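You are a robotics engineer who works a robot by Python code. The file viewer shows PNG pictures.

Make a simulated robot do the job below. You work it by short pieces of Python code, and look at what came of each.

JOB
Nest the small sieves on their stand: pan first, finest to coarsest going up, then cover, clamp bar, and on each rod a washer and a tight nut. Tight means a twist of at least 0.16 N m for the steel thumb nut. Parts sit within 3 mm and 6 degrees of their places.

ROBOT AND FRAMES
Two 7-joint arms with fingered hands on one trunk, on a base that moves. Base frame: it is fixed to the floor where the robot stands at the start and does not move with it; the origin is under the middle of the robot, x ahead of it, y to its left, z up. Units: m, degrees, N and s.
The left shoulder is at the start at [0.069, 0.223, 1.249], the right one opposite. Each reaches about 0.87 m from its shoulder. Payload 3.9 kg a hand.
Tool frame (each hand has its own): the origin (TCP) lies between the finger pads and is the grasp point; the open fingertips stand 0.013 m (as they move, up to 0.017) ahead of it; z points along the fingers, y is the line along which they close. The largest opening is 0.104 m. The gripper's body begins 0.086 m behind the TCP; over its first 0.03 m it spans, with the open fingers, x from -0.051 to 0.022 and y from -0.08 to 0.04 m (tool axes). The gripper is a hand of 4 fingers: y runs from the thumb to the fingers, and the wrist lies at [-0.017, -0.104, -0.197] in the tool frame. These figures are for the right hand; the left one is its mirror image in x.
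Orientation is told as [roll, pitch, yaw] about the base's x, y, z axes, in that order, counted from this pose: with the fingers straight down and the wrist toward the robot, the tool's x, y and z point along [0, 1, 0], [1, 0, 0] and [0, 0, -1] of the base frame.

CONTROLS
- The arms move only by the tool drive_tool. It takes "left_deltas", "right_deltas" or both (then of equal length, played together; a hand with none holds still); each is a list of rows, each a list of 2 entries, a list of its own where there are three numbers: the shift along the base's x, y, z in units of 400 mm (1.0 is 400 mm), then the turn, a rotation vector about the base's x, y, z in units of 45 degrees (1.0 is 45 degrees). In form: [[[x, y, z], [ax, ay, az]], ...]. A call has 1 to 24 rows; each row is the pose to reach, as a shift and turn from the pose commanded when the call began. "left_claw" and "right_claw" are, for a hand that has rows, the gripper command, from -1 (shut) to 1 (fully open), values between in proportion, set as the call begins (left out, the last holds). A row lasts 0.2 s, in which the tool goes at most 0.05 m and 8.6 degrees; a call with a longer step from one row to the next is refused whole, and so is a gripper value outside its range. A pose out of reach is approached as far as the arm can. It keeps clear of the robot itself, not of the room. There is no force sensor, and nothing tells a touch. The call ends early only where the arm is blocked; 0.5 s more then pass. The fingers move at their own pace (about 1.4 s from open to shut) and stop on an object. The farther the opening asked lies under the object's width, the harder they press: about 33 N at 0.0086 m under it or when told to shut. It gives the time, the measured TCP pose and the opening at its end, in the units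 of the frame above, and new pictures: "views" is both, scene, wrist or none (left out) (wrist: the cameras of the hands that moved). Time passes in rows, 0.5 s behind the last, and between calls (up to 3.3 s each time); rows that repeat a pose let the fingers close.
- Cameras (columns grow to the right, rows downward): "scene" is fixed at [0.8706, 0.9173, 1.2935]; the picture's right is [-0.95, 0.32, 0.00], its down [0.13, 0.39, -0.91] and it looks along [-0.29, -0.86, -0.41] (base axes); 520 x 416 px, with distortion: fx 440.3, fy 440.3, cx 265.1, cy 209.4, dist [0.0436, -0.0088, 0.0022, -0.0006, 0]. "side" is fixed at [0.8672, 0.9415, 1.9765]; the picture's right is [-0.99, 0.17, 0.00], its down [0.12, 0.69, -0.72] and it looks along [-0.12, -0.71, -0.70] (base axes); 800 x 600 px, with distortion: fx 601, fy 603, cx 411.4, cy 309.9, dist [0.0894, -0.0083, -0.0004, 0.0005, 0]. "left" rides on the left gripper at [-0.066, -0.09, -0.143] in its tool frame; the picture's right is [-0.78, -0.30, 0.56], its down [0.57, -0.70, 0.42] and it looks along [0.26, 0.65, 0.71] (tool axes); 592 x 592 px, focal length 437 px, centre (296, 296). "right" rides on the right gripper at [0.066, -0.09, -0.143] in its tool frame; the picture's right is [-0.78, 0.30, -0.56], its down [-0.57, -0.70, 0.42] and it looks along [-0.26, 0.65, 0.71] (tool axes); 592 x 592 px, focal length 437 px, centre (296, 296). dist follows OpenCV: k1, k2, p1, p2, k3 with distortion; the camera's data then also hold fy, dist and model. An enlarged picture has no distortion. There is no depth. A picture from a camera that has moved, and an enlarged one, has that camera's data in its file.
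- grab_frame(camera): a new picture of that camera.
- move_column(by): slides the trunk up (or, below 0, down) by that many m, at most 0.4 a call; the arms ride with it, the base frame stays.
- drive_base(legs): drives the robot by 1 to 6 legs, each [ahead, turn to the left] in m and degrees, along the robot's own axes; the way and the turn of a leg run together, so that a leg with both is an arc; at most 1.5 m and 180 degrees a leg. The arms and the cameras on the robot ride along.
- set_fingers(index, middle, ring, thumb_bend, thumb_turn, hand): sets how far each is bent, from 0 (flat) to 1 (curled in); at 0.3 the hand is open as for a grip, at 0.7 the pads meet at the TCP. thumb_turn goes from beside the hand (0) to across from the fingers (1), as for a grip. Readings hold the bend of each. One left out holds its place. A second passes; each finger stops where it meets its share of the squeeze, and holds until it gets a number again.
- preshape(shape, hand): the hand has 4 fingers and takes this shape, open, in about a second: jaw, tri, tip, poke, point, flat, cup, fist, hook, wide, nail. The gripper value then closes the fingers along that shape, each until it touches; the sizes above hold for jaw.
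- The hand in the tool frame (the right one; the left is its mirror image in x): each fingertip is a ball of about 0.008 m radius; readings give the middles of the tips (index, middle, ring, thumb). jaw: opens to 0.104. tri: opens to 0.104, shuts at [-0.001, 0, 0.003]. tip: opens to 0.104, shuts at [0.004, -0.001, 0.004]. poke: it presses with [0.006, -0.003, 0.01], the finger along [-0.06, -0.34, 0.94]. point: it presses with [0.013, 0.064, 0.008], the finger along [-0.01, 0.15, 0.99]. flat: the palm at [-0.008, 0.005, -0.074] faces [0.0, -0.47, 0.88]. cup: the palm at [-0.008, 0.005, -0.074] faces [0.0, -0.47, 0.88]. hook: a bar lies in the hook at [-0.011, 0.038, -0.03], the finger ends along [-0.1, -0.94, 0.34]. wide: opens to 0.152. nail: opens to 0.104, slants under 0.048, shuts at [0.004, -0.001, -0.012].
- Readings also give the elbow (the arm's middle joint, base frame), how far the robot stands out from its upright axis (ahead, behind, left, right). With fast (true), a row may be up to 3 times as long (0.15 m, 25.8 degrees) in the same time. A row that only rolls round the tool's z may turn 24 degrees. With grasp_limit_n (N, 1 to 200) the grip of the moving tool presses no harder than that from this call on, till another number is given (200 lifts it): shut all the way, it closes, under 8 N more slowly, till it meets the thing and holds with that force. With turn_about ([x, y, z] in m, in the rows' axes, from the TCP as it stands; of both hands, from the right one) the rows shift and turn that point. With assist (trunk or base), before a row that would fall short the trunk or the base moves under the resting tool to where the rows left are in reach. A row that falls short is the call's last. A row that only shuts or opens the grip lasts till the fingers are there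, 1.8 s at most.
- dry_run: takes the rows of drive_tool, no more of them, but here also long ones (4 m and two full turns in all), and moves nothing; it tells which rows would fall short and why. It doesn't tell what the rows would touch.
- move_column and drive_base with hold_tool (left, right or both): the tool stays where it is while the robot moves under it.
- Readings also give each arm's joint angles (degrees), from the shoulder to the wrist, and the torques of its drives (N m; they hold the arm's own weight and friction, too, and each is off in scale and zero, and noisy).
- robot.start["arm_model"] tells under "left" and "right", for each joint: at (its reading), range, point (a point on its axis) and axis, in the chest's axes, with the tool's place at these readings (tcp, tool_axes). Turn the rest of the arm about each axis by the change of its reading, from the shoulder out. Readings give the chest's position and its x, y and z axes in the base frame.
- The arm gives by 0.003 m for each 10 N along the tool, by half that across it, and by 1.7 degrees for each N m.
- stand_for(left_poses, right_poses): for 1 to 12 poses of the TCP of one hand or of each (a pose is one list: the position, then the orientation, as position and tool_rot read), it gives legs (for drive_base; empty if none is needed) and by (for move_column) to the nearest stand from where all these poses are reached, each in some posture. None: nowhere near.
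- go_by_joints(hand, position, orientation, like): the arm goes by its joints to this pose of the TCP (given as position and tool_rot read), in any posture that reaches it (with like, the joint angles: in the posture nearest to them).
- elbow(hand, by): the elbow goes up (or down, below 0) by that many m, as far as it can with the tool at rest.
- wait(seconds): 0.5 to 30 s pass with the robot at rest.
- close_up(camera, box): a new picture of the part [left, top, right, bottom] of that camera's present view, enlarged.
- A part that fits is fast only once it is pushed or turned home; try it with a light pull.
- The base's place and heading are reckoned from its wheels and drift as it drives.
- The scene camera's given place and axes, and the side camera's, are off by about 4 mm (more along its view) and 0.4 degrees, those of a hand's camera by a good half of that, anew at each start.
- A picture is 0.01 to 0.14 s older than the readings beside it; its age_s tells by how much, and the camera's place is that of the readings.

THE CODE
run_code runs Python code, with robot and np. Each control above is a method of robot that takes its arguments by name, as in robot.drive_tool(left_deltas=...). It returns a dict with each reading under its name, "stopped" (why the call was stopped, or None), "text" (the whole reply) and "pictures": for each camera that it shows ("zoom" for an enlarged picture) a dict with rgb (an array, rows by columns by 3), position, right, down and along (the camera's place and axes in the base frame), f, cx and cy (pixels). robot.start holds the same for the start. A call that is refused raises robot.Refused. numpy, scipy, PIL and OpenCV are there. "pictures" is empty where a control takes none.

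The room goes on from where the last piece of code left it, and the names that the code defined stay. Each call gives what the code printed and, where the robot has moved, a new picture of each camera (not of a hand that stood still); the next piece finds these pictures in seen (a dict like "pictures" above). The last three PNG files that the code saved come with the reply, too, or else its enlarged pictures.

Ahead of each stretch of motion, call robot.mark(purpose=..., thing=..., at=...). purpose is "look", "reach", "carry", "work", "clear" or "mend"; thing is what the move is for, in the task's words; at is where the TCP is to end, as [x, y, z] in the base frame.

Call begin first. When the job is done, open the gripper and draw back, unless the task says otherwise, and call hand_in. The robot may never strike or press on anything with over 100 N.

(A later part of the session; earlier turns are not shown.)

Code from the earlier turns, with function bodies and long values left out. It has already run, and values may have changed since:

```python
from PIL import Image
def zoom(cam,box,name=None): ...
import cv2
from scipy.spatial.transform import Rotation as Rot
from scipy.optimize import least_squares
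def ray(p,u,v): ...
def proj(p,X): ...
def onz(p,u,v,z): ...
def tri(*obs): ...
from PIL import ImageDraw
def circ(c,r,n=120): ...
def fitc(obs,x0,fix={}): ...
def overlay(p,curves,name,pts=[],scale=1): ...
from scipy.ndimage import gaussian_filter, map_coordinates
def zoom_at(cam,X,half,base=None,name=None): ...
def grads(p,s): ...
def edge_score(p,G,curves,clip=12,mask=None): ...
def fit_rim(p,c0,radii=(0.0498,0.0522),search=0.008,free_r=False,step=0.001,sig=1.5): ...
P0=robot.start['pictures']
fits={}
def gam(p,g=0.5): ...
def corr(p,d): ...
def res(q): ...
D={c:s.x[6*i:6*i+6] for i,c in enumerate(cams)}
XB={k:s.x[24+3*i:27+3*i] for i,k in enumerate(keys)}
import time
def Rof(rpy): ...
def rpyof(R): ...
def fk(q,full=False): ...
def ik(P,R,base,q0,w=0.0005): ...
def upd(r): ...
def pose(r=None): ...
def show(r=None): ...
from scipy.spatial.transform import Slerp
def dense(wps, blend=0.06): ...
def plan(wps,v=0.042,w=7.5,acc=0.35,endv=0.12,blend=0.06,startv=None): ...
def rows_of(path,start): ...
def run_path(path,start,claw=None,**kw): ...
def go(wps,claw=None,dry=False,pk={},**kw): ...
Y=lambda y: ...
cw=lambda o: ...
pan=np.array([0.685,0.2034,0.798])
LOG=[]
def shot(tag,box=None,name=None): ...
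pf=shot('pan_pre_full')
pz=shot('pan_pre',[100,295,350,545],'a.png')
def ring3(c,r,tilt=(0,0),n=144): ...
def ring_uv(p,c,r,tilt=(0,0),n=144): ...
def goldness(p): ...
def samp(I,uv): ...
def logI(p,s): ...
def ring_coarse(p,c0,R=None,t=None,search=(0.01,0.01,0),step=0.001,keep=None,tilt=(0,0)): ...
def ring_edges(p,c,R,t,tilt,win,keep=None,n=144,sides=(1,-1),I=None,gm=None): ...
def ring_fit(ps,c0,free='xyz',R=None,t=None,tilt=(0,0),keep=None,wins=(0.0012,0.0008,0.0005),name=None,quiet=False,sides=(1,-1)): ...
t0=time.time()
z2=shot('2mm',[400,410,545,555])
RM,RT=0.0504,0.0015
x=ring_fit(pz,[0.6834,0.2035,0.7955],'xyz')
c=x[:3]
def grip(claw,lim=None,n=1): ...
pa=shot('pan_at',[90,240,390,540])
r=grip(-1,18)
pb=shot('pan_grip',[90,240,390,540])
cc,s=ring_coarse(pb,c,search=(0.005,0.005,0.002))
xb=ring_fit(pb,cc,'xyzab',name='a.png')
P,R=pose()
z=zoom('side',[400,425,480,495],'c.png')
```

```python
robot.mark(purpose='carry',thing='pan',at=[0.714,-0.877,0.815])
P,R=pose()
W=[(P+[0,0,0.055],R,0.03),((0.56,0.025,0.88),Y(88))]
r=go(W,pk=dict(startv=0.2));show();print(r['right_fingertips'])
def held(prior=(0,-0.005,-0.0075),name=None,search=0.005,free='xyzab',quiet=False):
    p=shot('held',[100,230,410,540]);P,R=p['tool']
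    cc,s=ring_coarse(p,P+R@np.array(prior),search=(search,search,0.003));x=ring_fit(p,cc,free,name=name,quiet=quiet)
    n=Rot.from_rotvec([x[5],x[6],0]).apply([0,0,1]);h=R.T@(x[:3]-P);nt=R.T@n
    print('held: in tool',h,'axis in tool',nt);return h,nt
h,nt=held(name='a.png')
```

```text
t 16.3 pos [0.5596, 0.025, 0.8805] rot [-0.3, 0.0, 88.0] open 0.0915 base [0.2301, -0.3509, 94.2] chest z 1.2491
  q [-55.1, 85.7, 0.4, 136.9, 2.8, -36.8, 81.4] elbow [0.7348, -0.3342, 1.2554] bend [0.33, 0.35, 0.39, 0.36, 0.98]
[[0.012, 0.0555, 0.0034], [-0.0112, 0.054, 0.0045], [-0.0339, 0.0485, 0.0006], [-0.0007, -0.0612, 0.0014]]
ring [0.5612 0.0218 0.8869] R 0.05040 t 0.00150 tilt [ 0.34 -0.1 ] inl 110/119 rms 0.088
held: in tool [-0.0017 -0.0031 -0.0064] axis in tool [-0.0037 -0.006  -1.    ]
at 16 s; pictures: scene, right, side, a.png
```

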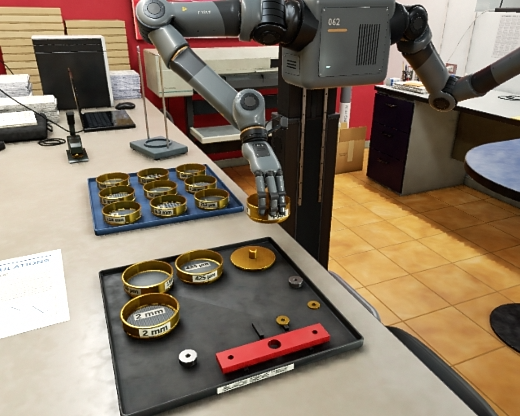

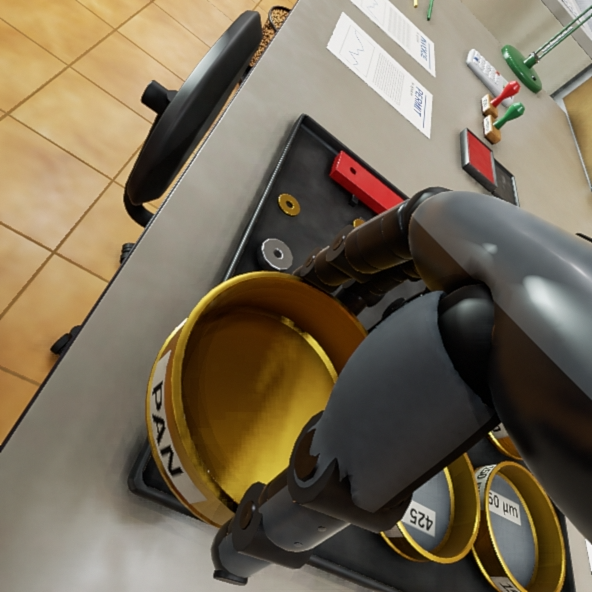

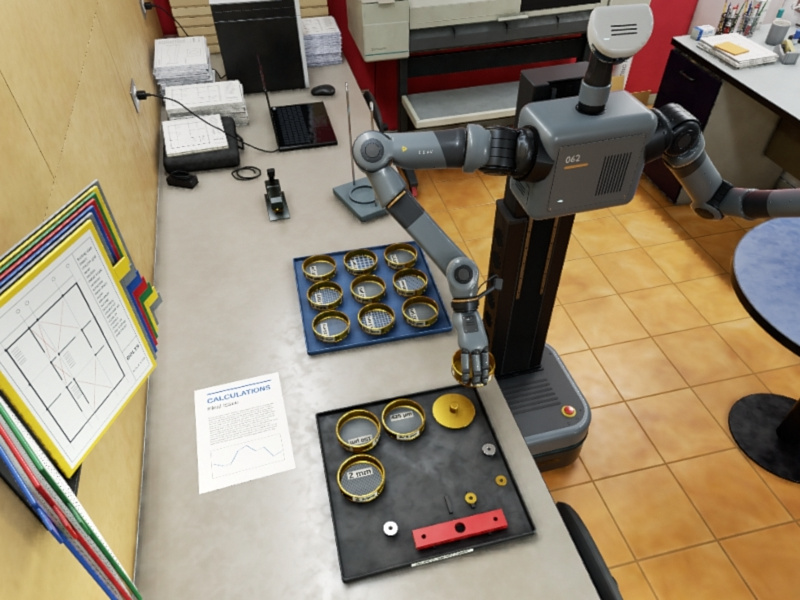

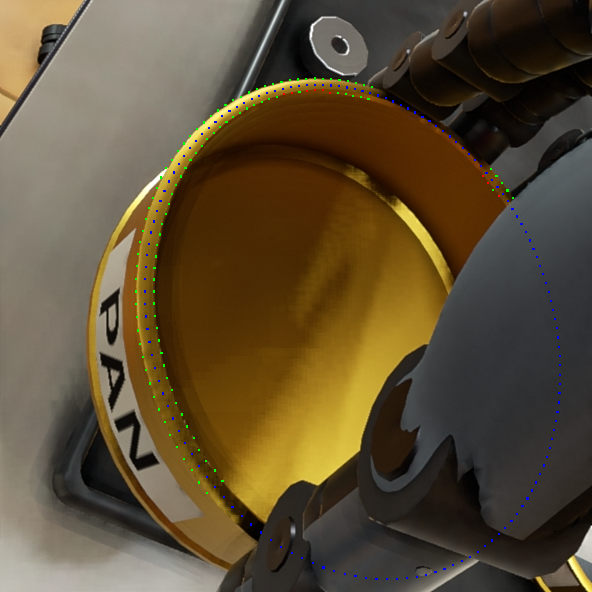

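```python
r=upd(robot.drive_base(legs=[[0,-90]]));show()
h,nt=held(h)
P,R=pose();c=P+R@h
for cam in ('side','scene'):
    z=corr(zoom_at(cam,c,0.08,P0[cam]),D[cam])
    cc,s=ring_coarse(z,c,search=(0.025,0.025,0),step=0.0015);x=ring_fit(z,cc,'xy',name='a.png' if cam=='side' else 'b.png');print(cam,'odom-world',c-x[:3],s)
```

```text
t 20.6 pos [0.6195, -0.6674, 0.881] rot [-0.1, 0.1, 0.3] open 0.0924 base [0.2294, -0.354, 6.5] chest z 1.2491
  q [-55.2, 85.7, 0.5, 137.0, 3.0, -36.8, 81.3] elbow [0.2689, -0.8554, 1.2562] bend [0.33, 0.36, 0.39, 0.36, 0.98]
ring [ 0.6185 -0.6699  0.8793] R 0.05040 t 0.00150 tilt [-0.54 -1.96] inl 130/139 rms 0.096
held: in tool [-0.0025 -0.001   0.0017] axis in tool [ 0.0079 -0.036  -0.9993]
ring [ 0.6241 -0.6828  0.8793] R 0.05040 t 0.00150 tilt [0. 0.] inl 78/108 rms 0.100
side odom-world [-0.0056  0.0129  0.    ] 0.29277361956632647
ring [ 0.6205 -0.6873  0.8793] R 0.05040 t 0.00150 tilt [0. 0.] inl 111/127 rms 0.111
scene odom-world [-0.002   0.0174  0.    ] 0.322060956528355
at 21 s; pictures: scene, right, left, side, a.png, b.png
```

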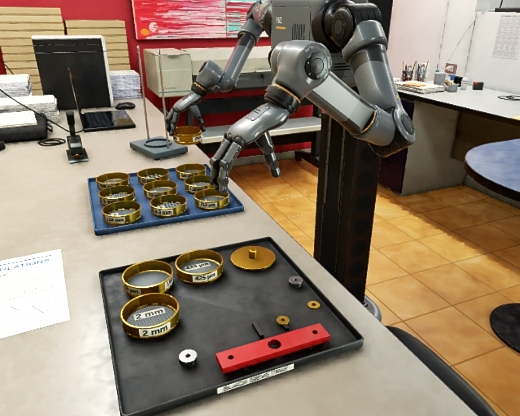

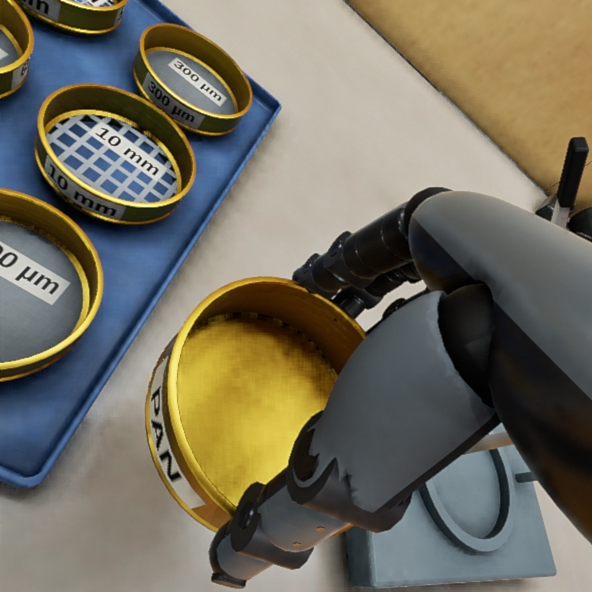

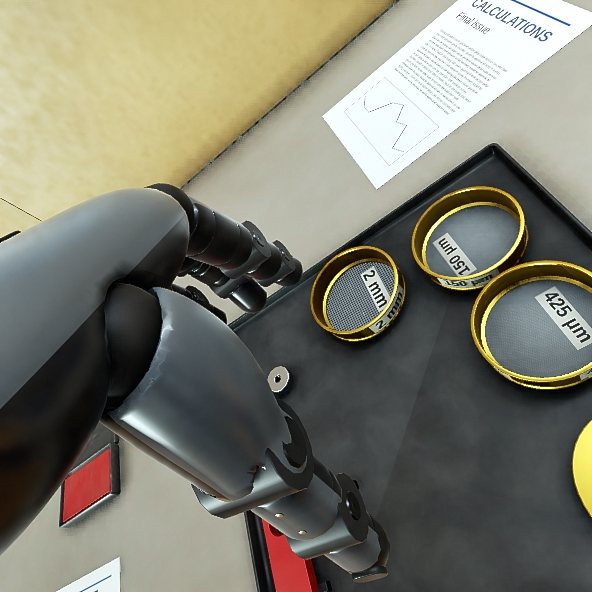

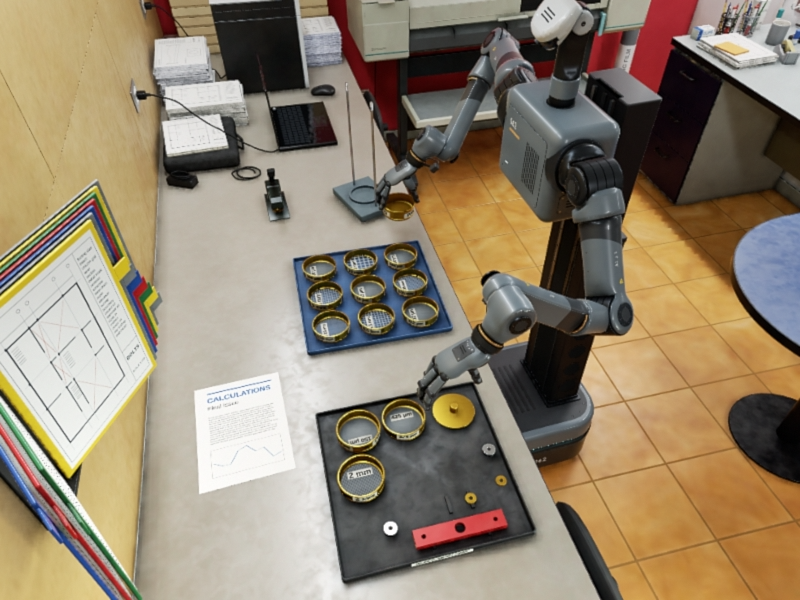

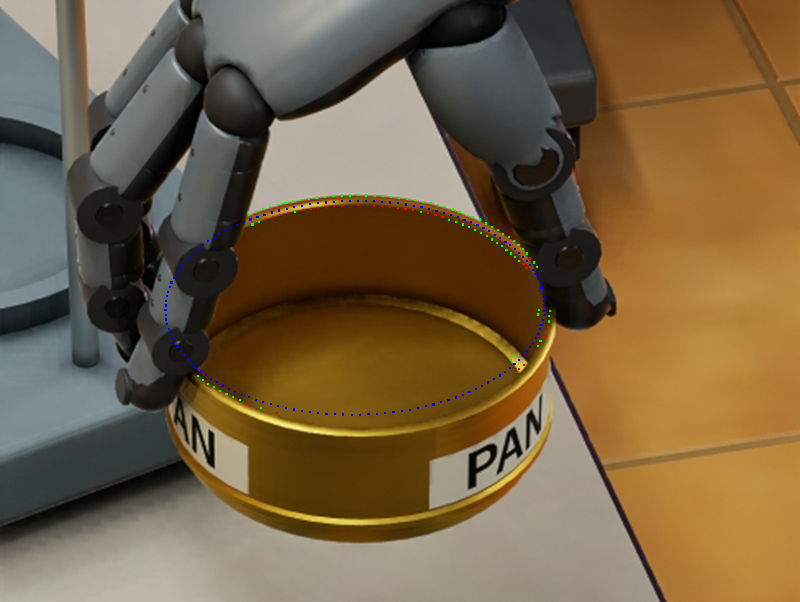

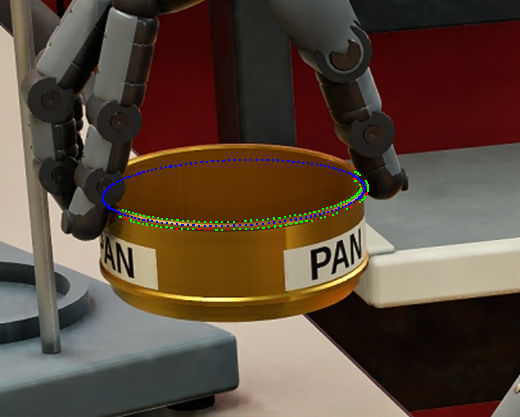

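```python
p=shot('held',[100,230,410,540]);P,R=p['tool']
best=[]
for a in np.radians([-10,-7,-4,-1,2]):
  for b in np.radians([-4,-2,0,2]):
    cc,s=ring_coarse(p,P+R@np.array([-0.002,-0.002,-0.003]),search=(0.004,0.004,0.006),tilt=(a,b));best.append((s,cc,a,b))
best.sort(key=lambda t:-t[0])
for s,cc,a,b in best[:4]:
    x=ring_fit(p,cc,'xyzab',tilt=(a,b));print(round(s,3),R.T@(x[:3]-P))
s,cc,a,b=best[0];x=ring_fit(p,cc,'xyzab',tilt=(a,b),name='c.png')
c=x[:3]
for cam in ('side','scene'):
    z=corr(zoom_at(cam,c,0.08,P0[cam]),D[cam]);bb=[]
    for a in np.radians([-10,-7,-4,-1]):
        cc,s=ring_coarse(z,c-[-0.004,0.012,0],search=(0.012,0.015,0),step=0.001,tilt=(a,x[6]));bb.append((s,cc,a))
    s,cc,a=max(bb,key=lambda t:t[0]);y=ring_fit(z,cc,'xyab',tilt=(a,x[6]),name='a.png' if cam=='side' else 'b.png');print(cam,'odom-world',c-y[:3],s)
print(robot.grab_frame(camera='right')['text'])
```

```text
ring [ 0.6162 -0.6694  0.8848] R 0.05040 t 0.00150 tilt [-3.48 -0.12] inl 134/144 rms 0.090
0.44 [-0.002  -0.0034 -0.0038]
ring [ 0.6161 -0.6694  0.885 ] R 0.05040 t 0.00150 tilt [-3.56 -0.02] inl 133/144 rms 0.086
0.44 [-0.002  -0.0034 -0.004 ]
ring [ 0.6162 -0.6694  0.8847] R 0.05040 t 0.00150 tilt [-3.42 -0.19] inl 136/146 rms 0.090
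0.427 [-0.002  -0.0033 -0.0037]
ring [ 0.6162 -0.6694  0.8847] R 0.05040 t 0.00150 tilt [-3.41 -0.18] inl 136/146 rms 0.090
0.418 [-0.002  -0.0033 -0.0037]
ring [ 0.6162 -0.6694  0.8848] R 0.05040 t 0.00150 tilt [-3.48 -0.12] inl 134/144 rms 0.090
ring [ 0.6251 -0.6704  0.8848] R 0.05040 t 0.00150 tilt [-4.06 -0.24] inl 132/174 rms 0.103
side odom-world [-0.009  0.001  0.   ] 0.4547869766358717
ring [ 0.6237 -0.6778  0.8848] R 0.05040 t 0.00150 tilt [-4.07  0.12] inl 143/171 rms 0.095
scene odom-world [-0.0075  0.0084  0.    ] 0.5481472683128451
taken
at 21 s; pictures: c.png, a.png, b.png
```

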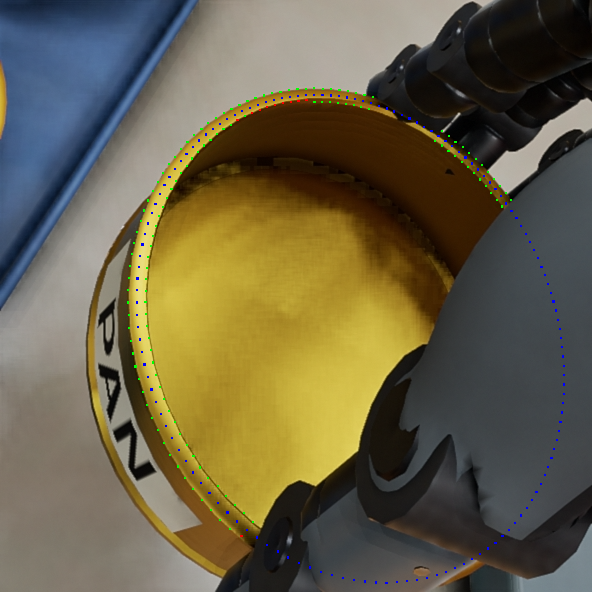

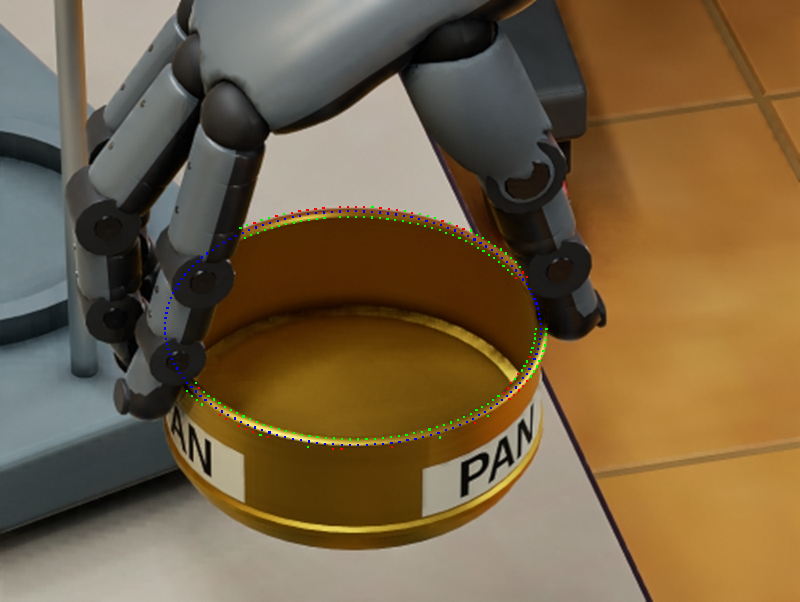

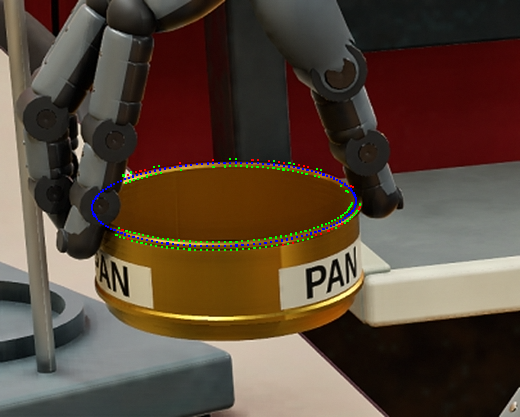

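```python
pf=shot('via_full')
def see_ring(cw_,name=None,search=0.012,free='xyz',half=0.062,dz=0,quiet=False,cam='right',keep=None):
    base=robot.grab_frame(camera=cam)['pictures'][cam]
    uv=proj(base,ring3(np.array(cw_),half));lo_=np.clip(uv.min(0),0,591);hi_=np.clip(uv.max(0),1,592)
    p=zoom(cam,[int(lo_[0]),int(lo_[1]),int(hi_[0]),int(hi_[1])]);p=dict(p);p['tool']=pose();p['tag']='ring';LOG.append(p);see_ring.p=p
    kf=(lambda uv:keep(p,uv)) if keep else None
    c,s=ring_coarse(p,cw_,search=(search,search,dz),keep=kf)
    x=ring_fit(p,c,'xy',quiet=True,keep=kf);return ring_fit(p,x[:3],free,name=name,quiet=quiet,keep=kf)
for k in ('10','300','600'):
    x=see_ring(XB[k]+[-0.008,0.004,-0.002]);print(k,x[:3]-XB[k])
zs=shot('stand_via',[400,430,560,590],'a.png')
zsd=zoom('side',[330,165,410,225],'b.png')
zsc=zoom('scene',[125,120,195,170],'c.png')
```

```text
ring [ 0.7638 -0.5284  0.787 ] R 0.05040 t 0.00150 tilt [0. 0.] inl 238/270 rms 0.104
10 [-0.0073 -0.0046 -0.0026]
ring [ 0.8913 -0.5229  0.7877] R 0.05040 t 0.00150 tilt [0. 0.] inl 164/233 rms 0.125
300 [-0.0077 -0.0078 -0.0019]
ring [ 0.6363 -0.5341  0.7859] R 0.05040 t 0.00150 tilt [0. 0.] inl 130/137 rms 0.081
600 [-0.0065 -0.0017 -0.0037]
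at 21 s; pictures: a.png, b.png, c.png
```

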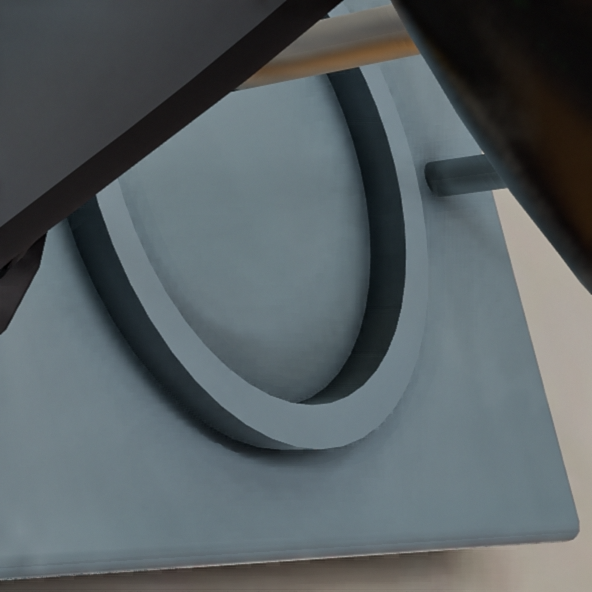

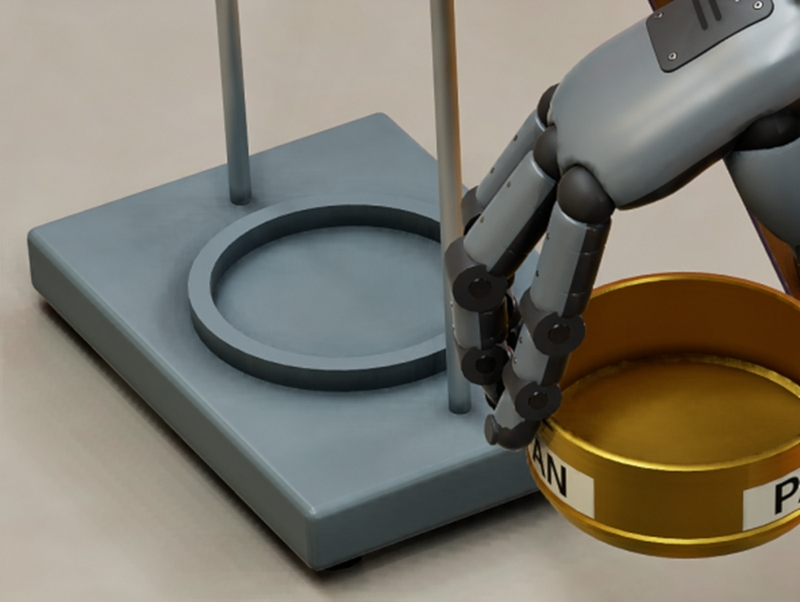

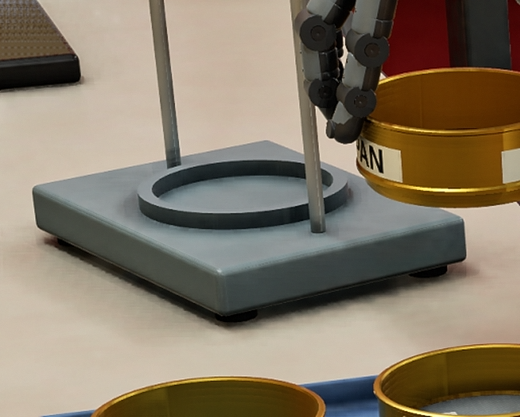

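```python
def drift_fit(pairs):
    A=np.array([a[:2] for a,b in pairs]);B=np.array([b[:2] for a,b in pairs]);a0,b0=A.mean(0),B.mean(0)
    H=(A-a0).T@(B-b0);th=np.arctan2(H[0,1]-H[1,0],H[0,0]+H[1,1]);Rz=Rot.from_euler('z',th).as_matrix()
    t=np.r_[b0,0]-Rz@np.r_[a0,0];return Rz,t
DR=drift_fit([(XB['10'],np.array([0.7638,-0.5284])),(XB['300'],np.array([0.8913,-0.5229])),(XB['600'],np.array([0.6363,-0.5341]))])
def to_odom(p,DR):
    q=dict(p);q['position']=DR[0]@p['position']+DR[1]
    for k in('right','down','along'):q[k]=DR[0]@p[k]
    return q
print(np.degrees(np.arctan2(DR[0][1,0],DR[0][0,0])),DR[1])
inn=[(361,70),(388,140),(405,230),(400,310),(378,372),(345,398),(310,405),(265,393),(215,355),(160,280),(122,190)]
out=[(96,195),(125,275),(175,360),(230,420),(290,447),(330,447),(385,420),(415,360),(428,260),(415,150)]
bot=[(329,78),(358,160),(371,245),(362,330),(335,380),(300,402)]
sin_=[(211,287),(225,250),(270,222),(340,205),(400,212),(435,225),(225,320),(270,348),(340,360),(400,352),(440,335)]
so=to_odom(corr(zsd,D['side']),DR)
for z in (0.79,0.795,0.80):
    print(z,fitc([(zs,inn)],[0.7,-0.88,z,0.05],{'z':z}),fitc([(so,sin_)],[0.7,-0.88,z,0.05],{'z':z}),fitc([(zs,out)],[0.7,-0.88,z,0.05],{'z':z})[0][3])
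x,e=fitc([(zs,inn)],[0.7,-0.88,0.795,0.05],{'z':0.795});print(fitc([(zs,bot)],x,{'x':x[0],'y':x[1],'r':x[3]}))
print('far rod foot',onz(zs,432,178,0.787),onz(so,240,199,0.787),'near',onz(so,459.5,408,0.787))
overlay(so,[circ(x[:3],x[3])],'a.png')
```

```text
-1.3629675651573472 [0.0055 0.0135 0.    ]
0.79 (array([ 0.7046, -0.8869,  0.79  ,  0.0495]), 0.00015627501895357034) (array([ 0.6982, -0.8892,  0.79  ,  0.0486]), 0.0007361148900966501) 0.058682842481579116
0.795 (array([ 0.7008, -0.8808,  0.795 ,  0.0485]), 0.0001529400847023299) (array([ 0.699 , -0.8815,  0.795 ,  0.0484]), 0.0007330105154556754) 0.0574305389909465
0.8 (array([ 0.6971, -0.8747,  0.8   ,  0.0474]), 0.00014960515045245822) (array([ 0.6998, -0.8738,  0.8   ,  0.0482]), 0.0007299061408126554) 0.0561782398461981
(array([ 0.7008, -0.8808,  0.7863,  0.0485]), 0.00019629387734107753)
far rod foot [ 0.7292 -0.9512  0.787 ] [ 0.7278 -0.9548  0.787 ] near [ 0.6704 -0.8079  0.787 ]
at 21 s; pictures: a.png
```

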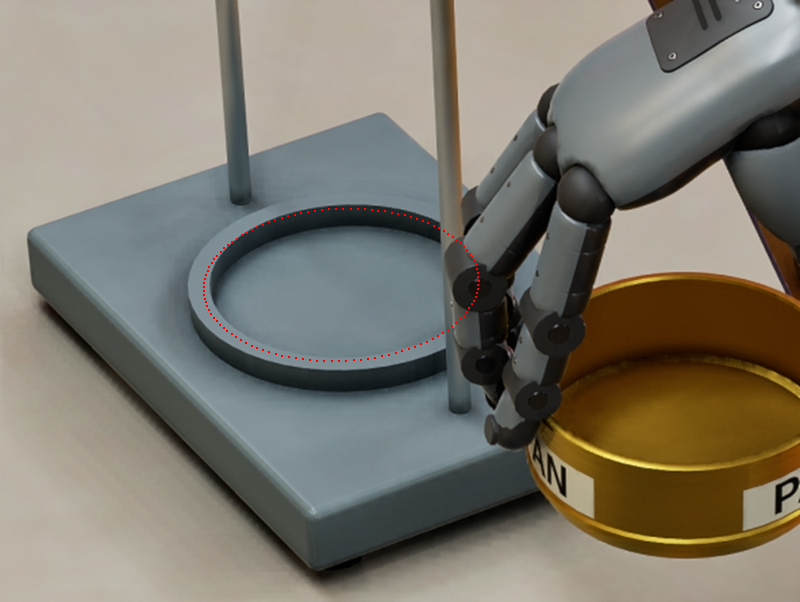

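```python
STD=dict(c=np.array([0.701,-0.881]),psi=21.3,top=1.154)
def SF(u,v,z):
    a=np.radians(STD['psi']);return np.array([STD['c'][0]+u*np.cos(a)-v*np.sin(a),STD['c'][1]+u*np.sin(a)+v*np.cos(a),z])
def hand_spheres(op=0.126,heldr=None):
    S=[];y=op/2+0.008
    for x in (0.013,-0.011,-0.037):
        for a,b in (((x,y,0),(x,y+0.004,-0.045)),((x,y+0.004,-0.045),(x,0.03,-0.085))):
            S+=[(*p,0.013) for p in np.linspace(a,b,6)]
        S+=[(*p,0.016) for p in np.linspace((x*0.9,0.03,-0.085),(x*0.6-0.005,-0.045,-0.125),6)]
    S+=[(*p,0.013) for p in np.linspace((0,-y,0),(0,-y+0.005,-0.05),6)]+[(*p,0.018) for p in np.linspace((0,-y+0.005,-0.05),(0,-0.03,-0.1),5)]
    S+=[(-0.017,-0.06,-0.14,0.042),(-0.017,-0.104,-0.197,0.065),(0.07,-0.10,-0.155,0.028),(0.035,-0.08,-0.145,0.015)]
    if heldr:S+=[(0,-0.003,0,heldr)]
    return np.array(S)
def clear(path,op=0.126,heldr=None):
    S=hand_spheres(op,heldr);m=[]
    pts=[]
    for (p0,R0_),(p1,R1) in zip(path[:-1],path[1:]):
        sl=Slerp([0,1],Rot.from_matrix([R0_,R1]))
        for t in (0,0.33,0.67,1):pts.append((p0+(p1-p0)*t,sl(t).as_matrix()))
    for v in (0.078,-0.078):
        rod=SF(0,v,0);best=(9,)
        for p,R in pts:
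            C=S[:,:3]@R.T+p;d=np.sqrt(np.sum((C[:,:2]-rod[:2])**2,1)+np.maximum(C[:,2]-STD['top'],0)**2)-S[:,3]-0.004
            if d.min()<best[0]:best=(round(float(d.min()),4),S[d.argmin(),:3].round(3),p.round(3))
        m.append(best)
    print('rod clearance near/far',m);return min(m[0][0],m[1][0])
W=[((0.555,-0.78,0.87),Y(0),0.07),(SF(-0.135,0.02,0.852),Y(1))]
path=go(W,dry=True);clear([pose()]+path,0.104,0.053)
r=go(W);show()
def held(prior=(-0.002,-0.0034,-0.005),name=None,search=0.003,tilts=(0,),quiet=False):
    p=shot('held',[100,230,410,540]);P,R=p['tool'];bb=[]
    for a in tilts:
        rv=R@np.array([0,np.radians(a),0]);cc,s=ring_coarse(p,P+R@np.array(prior),search=(search,search,0.004),tilt=rv[:2]);bb.append((s,cc,rv[:2]))
    s,cc,tl=max(bb,key=lambda t:t[0]);x=ring_fit(p,cc,'xyzab',tilt=tl,name=name,quiet=quiet)
    n=Rot.from_rotvec([x[5],x[6],0]).apply([0,0,1]);h=R.T@(x[:3]-P);nt=R.T@n
    print('held: in tool',h,'axis in tool',nt,'score',round(s,2));return h,nt
h,nt=held(tilts=(0,-2,-4,-6,-8),name='a.png')
```

```text
9 rows: every row is in reach
right fingertips at the last pose, as now bent (base frame): [[0.622, -0.898, 0.848], [0.62, -0.921, 0.848], [0.617, -0.944, 0.851], [0.506, -0.912, 0.852]]
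rod clearance near/far [(0.0214, array([-0.037,  0.064, -0.045]), array([ 0.571, -0.764,  0.871])), (0.08, array([-0.037,  0.064, -0.045]), array([ 0.568, -0.911,  0.852]))]
t 22.8 pos [0.5702, -0.9102, 0.8513] rot [0.0, -0.1, 0.9] open 0.0922 base [0.2293, -0.354, 6.5] chest z 1.2496
  q [-54.8, 51.5, 29.0, 112.5, 73.0, -37.8, -14.5] elbow [0.1611, -0.7965, 1.1598] bend [0.33, 0.36, 0.39, 0.36, 0.98]
ring [ 0.5674 -0.9133  0.8554] R 0.05040 t 0.00150 tilt [-3.71 -0.08] inl 134/141 rms 0.087
held: in tool [-0.003  -0.0029 -0.0041] axis in tool [ 0.0647  0.0014 -0.9979] score 0.48
at 23 s; pictures: scene, right, side, a.png
```

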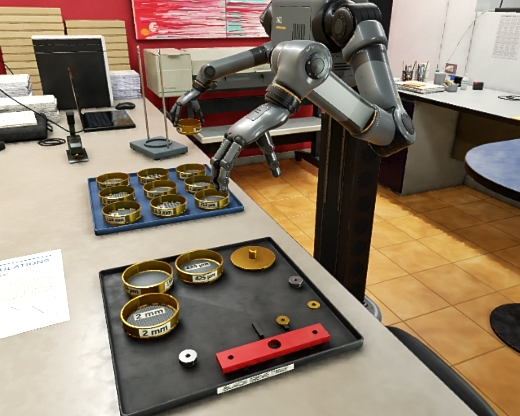

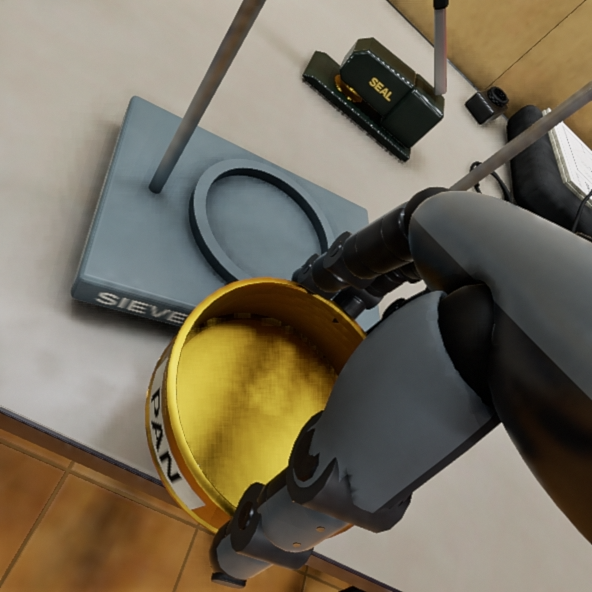

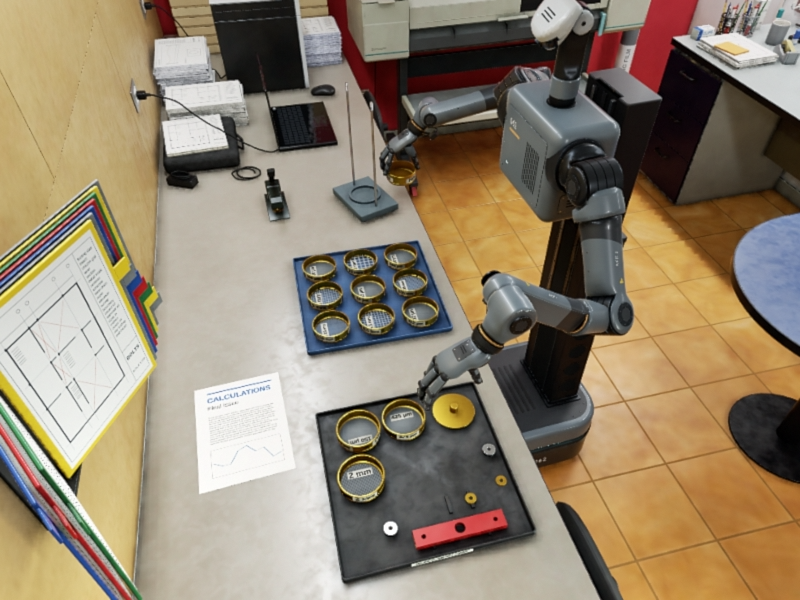

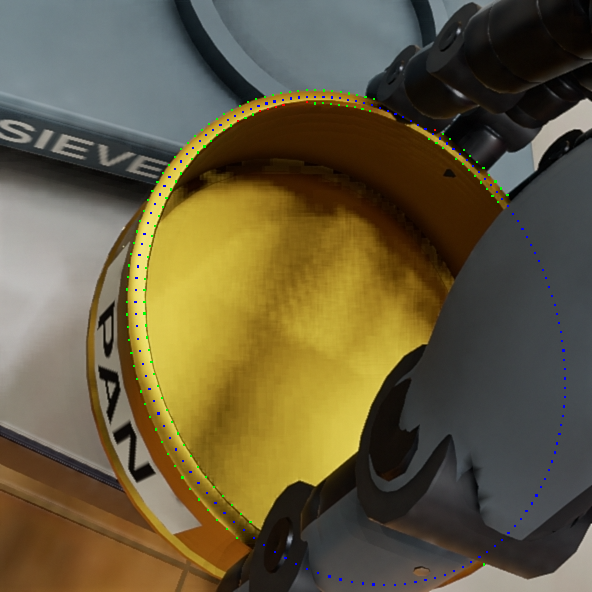

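```python
def camR(p): return np.c_[p['right'],p['down'],p['along']]
ms=[]
for p in LOG:
    P,R=p['tool'];ms.append(np.r_[R.T@(p['position']-P),(R.T@camR(p)).T.ravel()])
ms=np.unique(np.round(ms,5),axis=0);print(ms)
zs2=shot('stand_view',[135,110,345,320],'a.png')
def curve_edges(p,X,win,I,keep=None,pol=0,closed=True,thr=2.0):
    uv=proj(p,X);tg=(np.roll(uv,-1,0)-np.roll(uv,1,0)) if closed else np.gradient(uv,axis=0)
    nn=np.c_[tg[:,1],-tg[:,0]];nn/=np.linalg.norm(nn,axis=1)[:,None]
    sc=p['f']/((X-p['position'])@np.array(p['along']));H,W=p['rgb'].shape[:2]
    k=np.linspace(-1,1,41);q=uv[:,None,:]+nn[:,None,:]*(k[None,:]*win*sc[:,None])[...,None]
    V=np.stack([samp(I[...,j],q) for j in range(3)],-1);g=np.linalg.norm(np.gradient(V,axis=1),axis=2)/(win*sc[:,None]/20)
    j=np.argmax(g*np.exp(-k**2*0.7),1);ok=(uv[:,0]>8)&(uv[:,0]<W-9)&(uv[:,1]>8)&(uv[:,1]<H-9)&(j>1)&(j<39)&(g[np.arange(len(j)),j]>thr)
    if keep is not None:ok&=keep(uv,X)
    out=[]
    for i in np.where(ok)[0]:
        a,b,d=g[i,j[i]-1:j[i]+2];dj=np.clip(0.5*(a-d)/(a-2*b+d-1e-9),-1,1)
        out.append((i,*(uv[i]+nn[i]*(k[j[i]]+dj/20)*win*sc[i]),*nn[i],sc[i]))
    return np.array(out).reshape(-1,6)
def model_fit(model,x0,free,wins=(0.002,0.001,0.0006),names=None,fs=0.12,quiet=False,thr=2.0,prior=None):
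    # model(x)-> list of (picture,X,keep,closed)
    x=np.array(x0,float);Is={}
    for win in wins:
        M=model(x)
        for m in M:
            if id(m[0]['rgb']) not in Is:Is[id(m[0]['rgb'])]=logI(m[0],1.0)
        E=[curve_edges(m[0],m[1],win,Is[id(m[0]['rgb'])],m[2],closed=m[3],thr=thr) for m in M]
        def res(q):
            y=x.copy();y[free]=q
            o=[np.sum((e[:,1:3]-proj(m[0],m[1][e[:,0].astype(int)]))*e[:,3:5],1)/e[:,5]*1e3 for m,e in zip(model(y),E) if len(e)]
            if prior is not None:o.append(prior(y))
            return np.concatenate(o)
        s=least_squares(res,x[free],loss='cauchy',f_scale=fs,x_scale=1e-3);x[free]=s.x
    inl=np.abs(s.fun)<2*fs
    if not quiet:print('fit',x.round(5),'inl %d/%d'%(inl.sum(),len(inl)),'rms %.3f'%np.sqrt(np.mean(s.fun[inl]**2)))
    if names:
        ims={};k=0
        for m,e in zip(model(x),E):
            key=id(m[0]['rgb'])
            if key not in ims:ims[key]=Image.fromarray(gam(m[0],0.7)['rgb'])
            d=ImageDraw.Draw(ims[key])
            for u,v in proj(m[0],m[1]):d.point([u,v],fill='blue')
            for ee in e:d.rectangle([ee[1]-.6,ee[2]-.6,ee[1]+.6,ee[2]+.6],fill='lime' if inl[k] else 'red');k+=1
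        for im,n in zip(ims.values(),names):im.save(n)
    return x
from matplotlib.path import Path as MPath
```

```text
[[ 0.065  -0.0889 -0.144  -0.7762  0.297  -0.5562 -0.5727 -0.7012  0.4247 -0.2638  0.6481  0.7143]
 [ 0.0658 -0.0903 -0.1444 -0.777   0.2954 -0.5558 -0.5719 -0.7005  0.4269 -0.2633  0.6496  0.7132]
 [ 0.0663 -0.0901 -0.1433 -0.7749  0.2956 -0.5587 -0.5736 -0.7003  0.4249 -0.2657  0.6498  0.7122]
 [ 0.0664 -0.0913 -0.142  -0.7757  0.2957 -0.5575 -0.573  -0.7003  0.4256 -0.2646  0.6497  0.7126]
 [ 0.0665 -0.0907 -0.1422 -0.7766  0.2948 -0.5568 -0.5716 -0.7012  0.4261 -0.2648  0.6492  0.713 ]
 [ 0.0677 -0.0905 -0.1437 -0.7755  0.2956 -0.5579 -0.573  -0.7006  0.4253 -0.2652  0.6495  0.7127]]
Traceback (most recent call last):
  File "code25", line 47, in <module>
    from matplotlib.path import Path as MPath
ModuleNotFoundError: No module named 'matplotlib'
at 23 s; pictures: a.png
```

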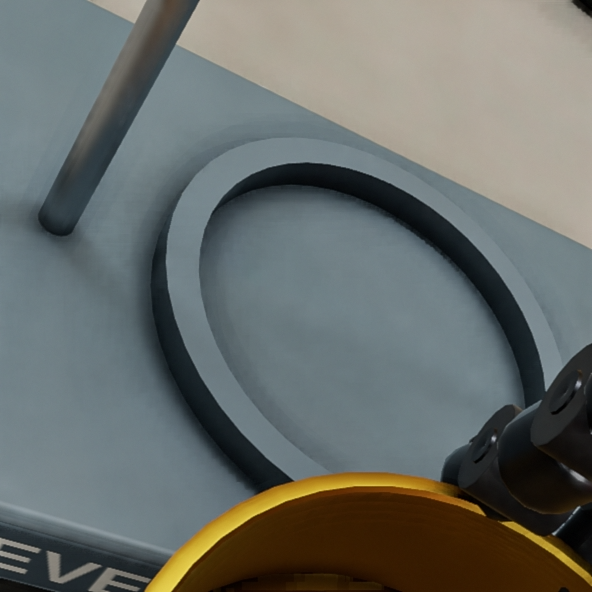

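```python
MT=ms[:,:3].mean(0);MR=Rot.from_matrix([m[3:].reshape(3,3).T for m in ms]).mean().as_matrix()
def cam_pose(p):
    R=camR(p)@MR.T;R=Rot.from_matrix(R).as_matrix();return np.array(p['position'])-R@MT,R
def inpoly(poly):
    poly=np.array(poly,np.float32)
    return lambda uv,X=None:np.array([cv2.pointPolygonTest(poly,(float(u),float(v)),False)>0 for u,v in uv])
k1=inpoly([(40,260),(240,110),(420,65),(480,140),(480,500),(40,500)]);k2=inpoly([(100,100),(590,100),(590,330),(500,400),(420,455),(270,470),(100,470)])
def far(p,c): return lambda uv,X:((X[:,:2]-c[:2])@(c[:2]-p['position'][:2])/np.linalg.norm(c[:2]-p['position'][:2]))>0.012
def mk(views):
    def model(x):
        M=[]
        for i,(p,k) in enumerate(views):
            c=x[:3];f=far(p,c)
            M+=[(p,ring3(c,x[3]),k,True),(p,ring3(c,x[4]),k,True),(p,ring3(c-[0,0,x[5]],x[3]),(lambda uv,X,k=k,f=f:k(uv)&f(uv,X)),True)]
        return M
    return model
x0=[0.701,-0.881,0.794,0.049,0.058,0.0087]
xa=model_fit(mk([(zs,k1)]),x0,[0,1,3,4,5],wins=(0.003,0.002,0.001,0.0006))
xb=model_fit(mk([(zs2,k2)]),x0,[0,1,3,4,5],wins=(0.004,0.003,0.002,0.001,0.0006),names=['a.png'])
xj=model_fit(mk([(zs,k1),(zs2,k2)]),(xa+xb)/2,[0,1,2,3,4,5],wins=(0.003,0.002,0.001,0.0006))
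print('near foot',onz(zs2,57,219,xj[2]-xj[5]))
P,R=pose();c=P+R@h
z=to_odom(corr(zoom_at('scene',c-[0,0,0.018],0.055,P0['scene']),D['scene']),DR);tl=np.radians([-3.7,0])
cc,s=ring_coarse(z,c,search=(0.008,0.02,0),tilt=tl);y=ring_fit(z,cc,'xy',tilt=tl);n=Rot.from_rotvec([*tl,0]).apply([0,0,1])
overlay(gam(z,0.7),[ring3(y[:3],0.0504,tl),ring3(y[:3]-n*0.029,0.0515,tl),ring3(y[:3]-n*0.039,0.045,tl)],'b.png',scale=2)
```

```text
fit [ 0.7018 -0.8816  0.794   0.0488  0.0566  0.0089] inl 181/182 rms 0.049
fit [ 0.7023 -0.8817  0.794   0.0483  0.056   0.0088] inl 238/238 rms 0.067
fit [ 0.7021 -0.8822  0.7936  0.0489  0.0566  0.0089] inl 365/397 rms 0.071
near foot [ 0.6739 -0.8094  0.7847]
ring [ 0.5593 -0.9232  0.8554] R 0.05040 t 0.00150 tilt [-3.7  0. ] inl 139/204 rms 0.126
at 23 s; pictures: a.png, b.png
```

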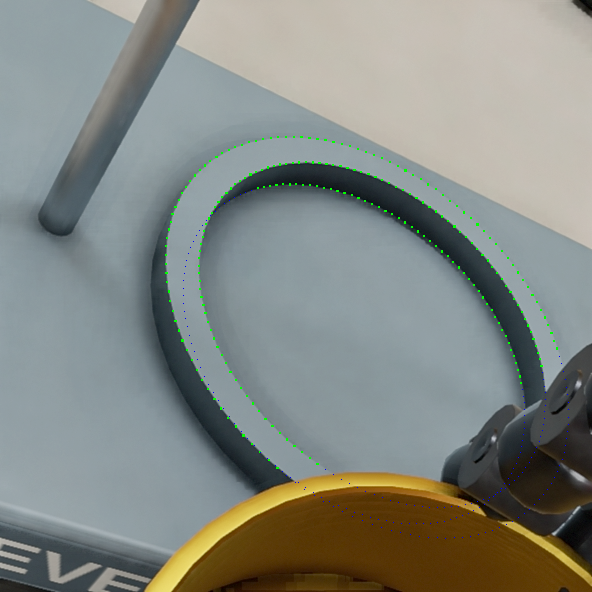

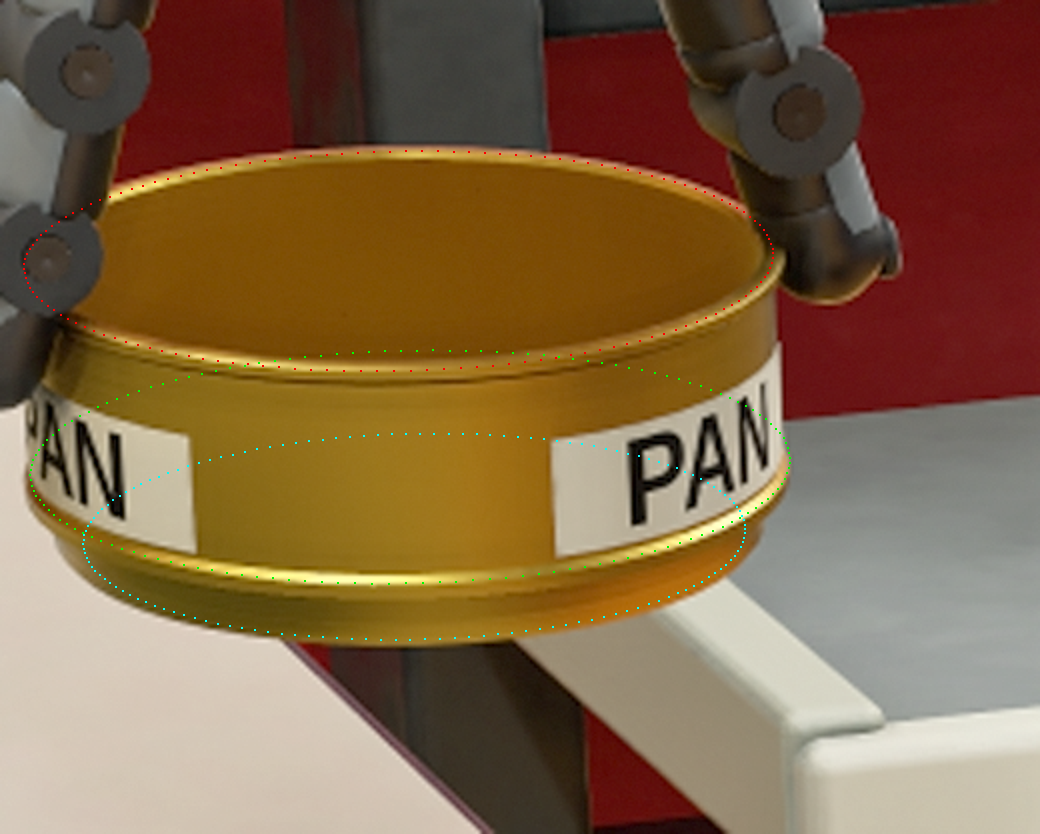

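```python
sil=np.array([(60,545),(100,585),(200,625),(300,640),(420,646),(550,635),(650,610),(720,582),(755,555)])/2-0.25
def f(q):
    uv=proj(z,ring3(y[:3]-n*q[0],q[1],tl,2000));return [np.min(np.linalg.norm(uv-s_,axis=1)) for s_ in sil]
s=least_squares(f,[0.039,0.047],x_scale=1e-3);print('skirt depth, radius',s.x,s.fun.round(2))
def held(prior=(-0.002,-0.0034,-0.005),name=None,search=0.003,tilts=(0,),quiet=False):
    p=shot('held',[100,230,410,540]);P,R=cam_pose(p);bb=[]
    for a in tilts:
        rv=R@np.array([0,np.radians(a),0]);cc,s=ring_coarse(p,P+R@np.array(prior),search=(search,search,0.004),tilt=rv[:2]);bb.append((s,cc,rv[:2]))
    s,cc,tl=max(bb,key=lambda t:t[0]);x=ring_fit(p,cc,'xyzab',tilt=tl,name=name,quiet=quiet)
    n=Rot.from_rotvec([x[5],x[6],0]).apply([0,0,1]);h=R.T@(x[:3]-P);nt=R.T@n;held.p=p;held.x=x
    print('held: in tool',h,'axis in tool',nt,'score',round(s,2));return h,nt
def align(a,b):
    a=np.array(a,float)/np.linalg.norm(a);b=np.array(b,float)/np.linalg.norm(b);v=np.cross(a,b);s=np.linalg.norm(v)
    return Rot.from_rotvec(v/max(s,1e-12)*np.arctan2(s,a@b)).as_matrix()
def level(yaw,nt): return align(Y(yaw)@nt,[0,0,1])@Y(yaw)
def goc(wps,p=None,claw=None,dry=False,pk={},chk=None,**kw):
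    # like go, but starting from the pose that the picture p was taken at
    st=cam_pose(p if p is not None else robot.grab_frame(camera='right')['pictures']['right']);path=plan([st]+list(wps),**pk)
    if chk is not None:
        if clear([st]+path,*chk[:2])<chk[2]:raise Exception('too close to a rod')
    if dry:
        idx=np.unique(np.linspace(0,len(path)-1,min(24,len(path))).round().astype(int))
        r=robot.dry_run(right_deltas=rows_of([path[i] for i in idx],st));print(len(path),'rows:',r['text'].split('\n')[0]);return path
    return run_path(path,st,claw,**kw)
h,nt=held(tilts=(-3.5,))
STD['c']=np.array([0.7026,-0.8819]);STD['psi']=21.5
Rp=level(18,nt)
W=[(SF(-0.07,0.003,0.85)-Rp@h,level(14,nt),0.04),(SF(0,0,0.846)-Rp@h,Rp,0.008),(SF(0,0,0.837)-Rp@h,Rp)]
goc(W,held.p,dry=True,chk=(0.104,0.053,0.01),pk=dict(v=0.03))
r=goc(W,held.p,pk=dict(v=0.03,endv=0.08,acc=0.25));show()
h,nt=held(h,tilts=(-3.5,))
zh=shot('hover',[70,260,370,560],'a.png')
zsc=zoom('scene',[120,112,200,172]);Image.fromarray(gam(zsc,0.7)['rgb']).resize((1040,834),Image.BICUBIC).save('b.png')
```

```text
skirt depth, radius [0.0386 0.0479] [1.08 2.35 0.43 0.29 1.2  1.29 0.31 0.03 0.17]
ring [ 0.5674 -0.9133  0.8554] R 0.05040 t 0.00150 tilt [-3.64 -0.1 ] inl 136/144 rms 0.089
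held: in tool [-0.0019 -0.004  -0.0036] axis in tool [ 0.0641 -0.0008 -0.9979] score 0.48
rod clearance near/far [(0.0189, array([ 0.   , -0.003,  0.   ]), array([ 0.703, -0.88 ,  0.839])), (0.0192, array([-0.037,  0.03 , -0.085]), array([ 0.676, -0.889,  0.844]))]
8 rows: every row is in reach
t 25.1 pos [0.7028, -0.8762, 0.8342] rot [3.7, 0.0, 18.1] open 0.092 base [0.2294, -0.354, 6.5] chest z 1.2496
  q [-23.6, 62.6, 12.1, 92.0, 87.4, -47.6, -31.7] elbow [0.2951, -0.828, 1.1293] bend [0.33, 0.36, 0.39, 0.36, 0.98]
ring [ 0.7019 -0.8792  0.8382] R 0.05040 t 0.00150 tilt [-0.15 -0.18] inl 129/137 rms 0.085
held: in tool [-0.0019 -0.0039 -0.0032] axis in tool [ 0.0687 -0.0032 -0.9976] score 0.39
at 25 s; pictures: scene, right, side, a.png, b.png
```

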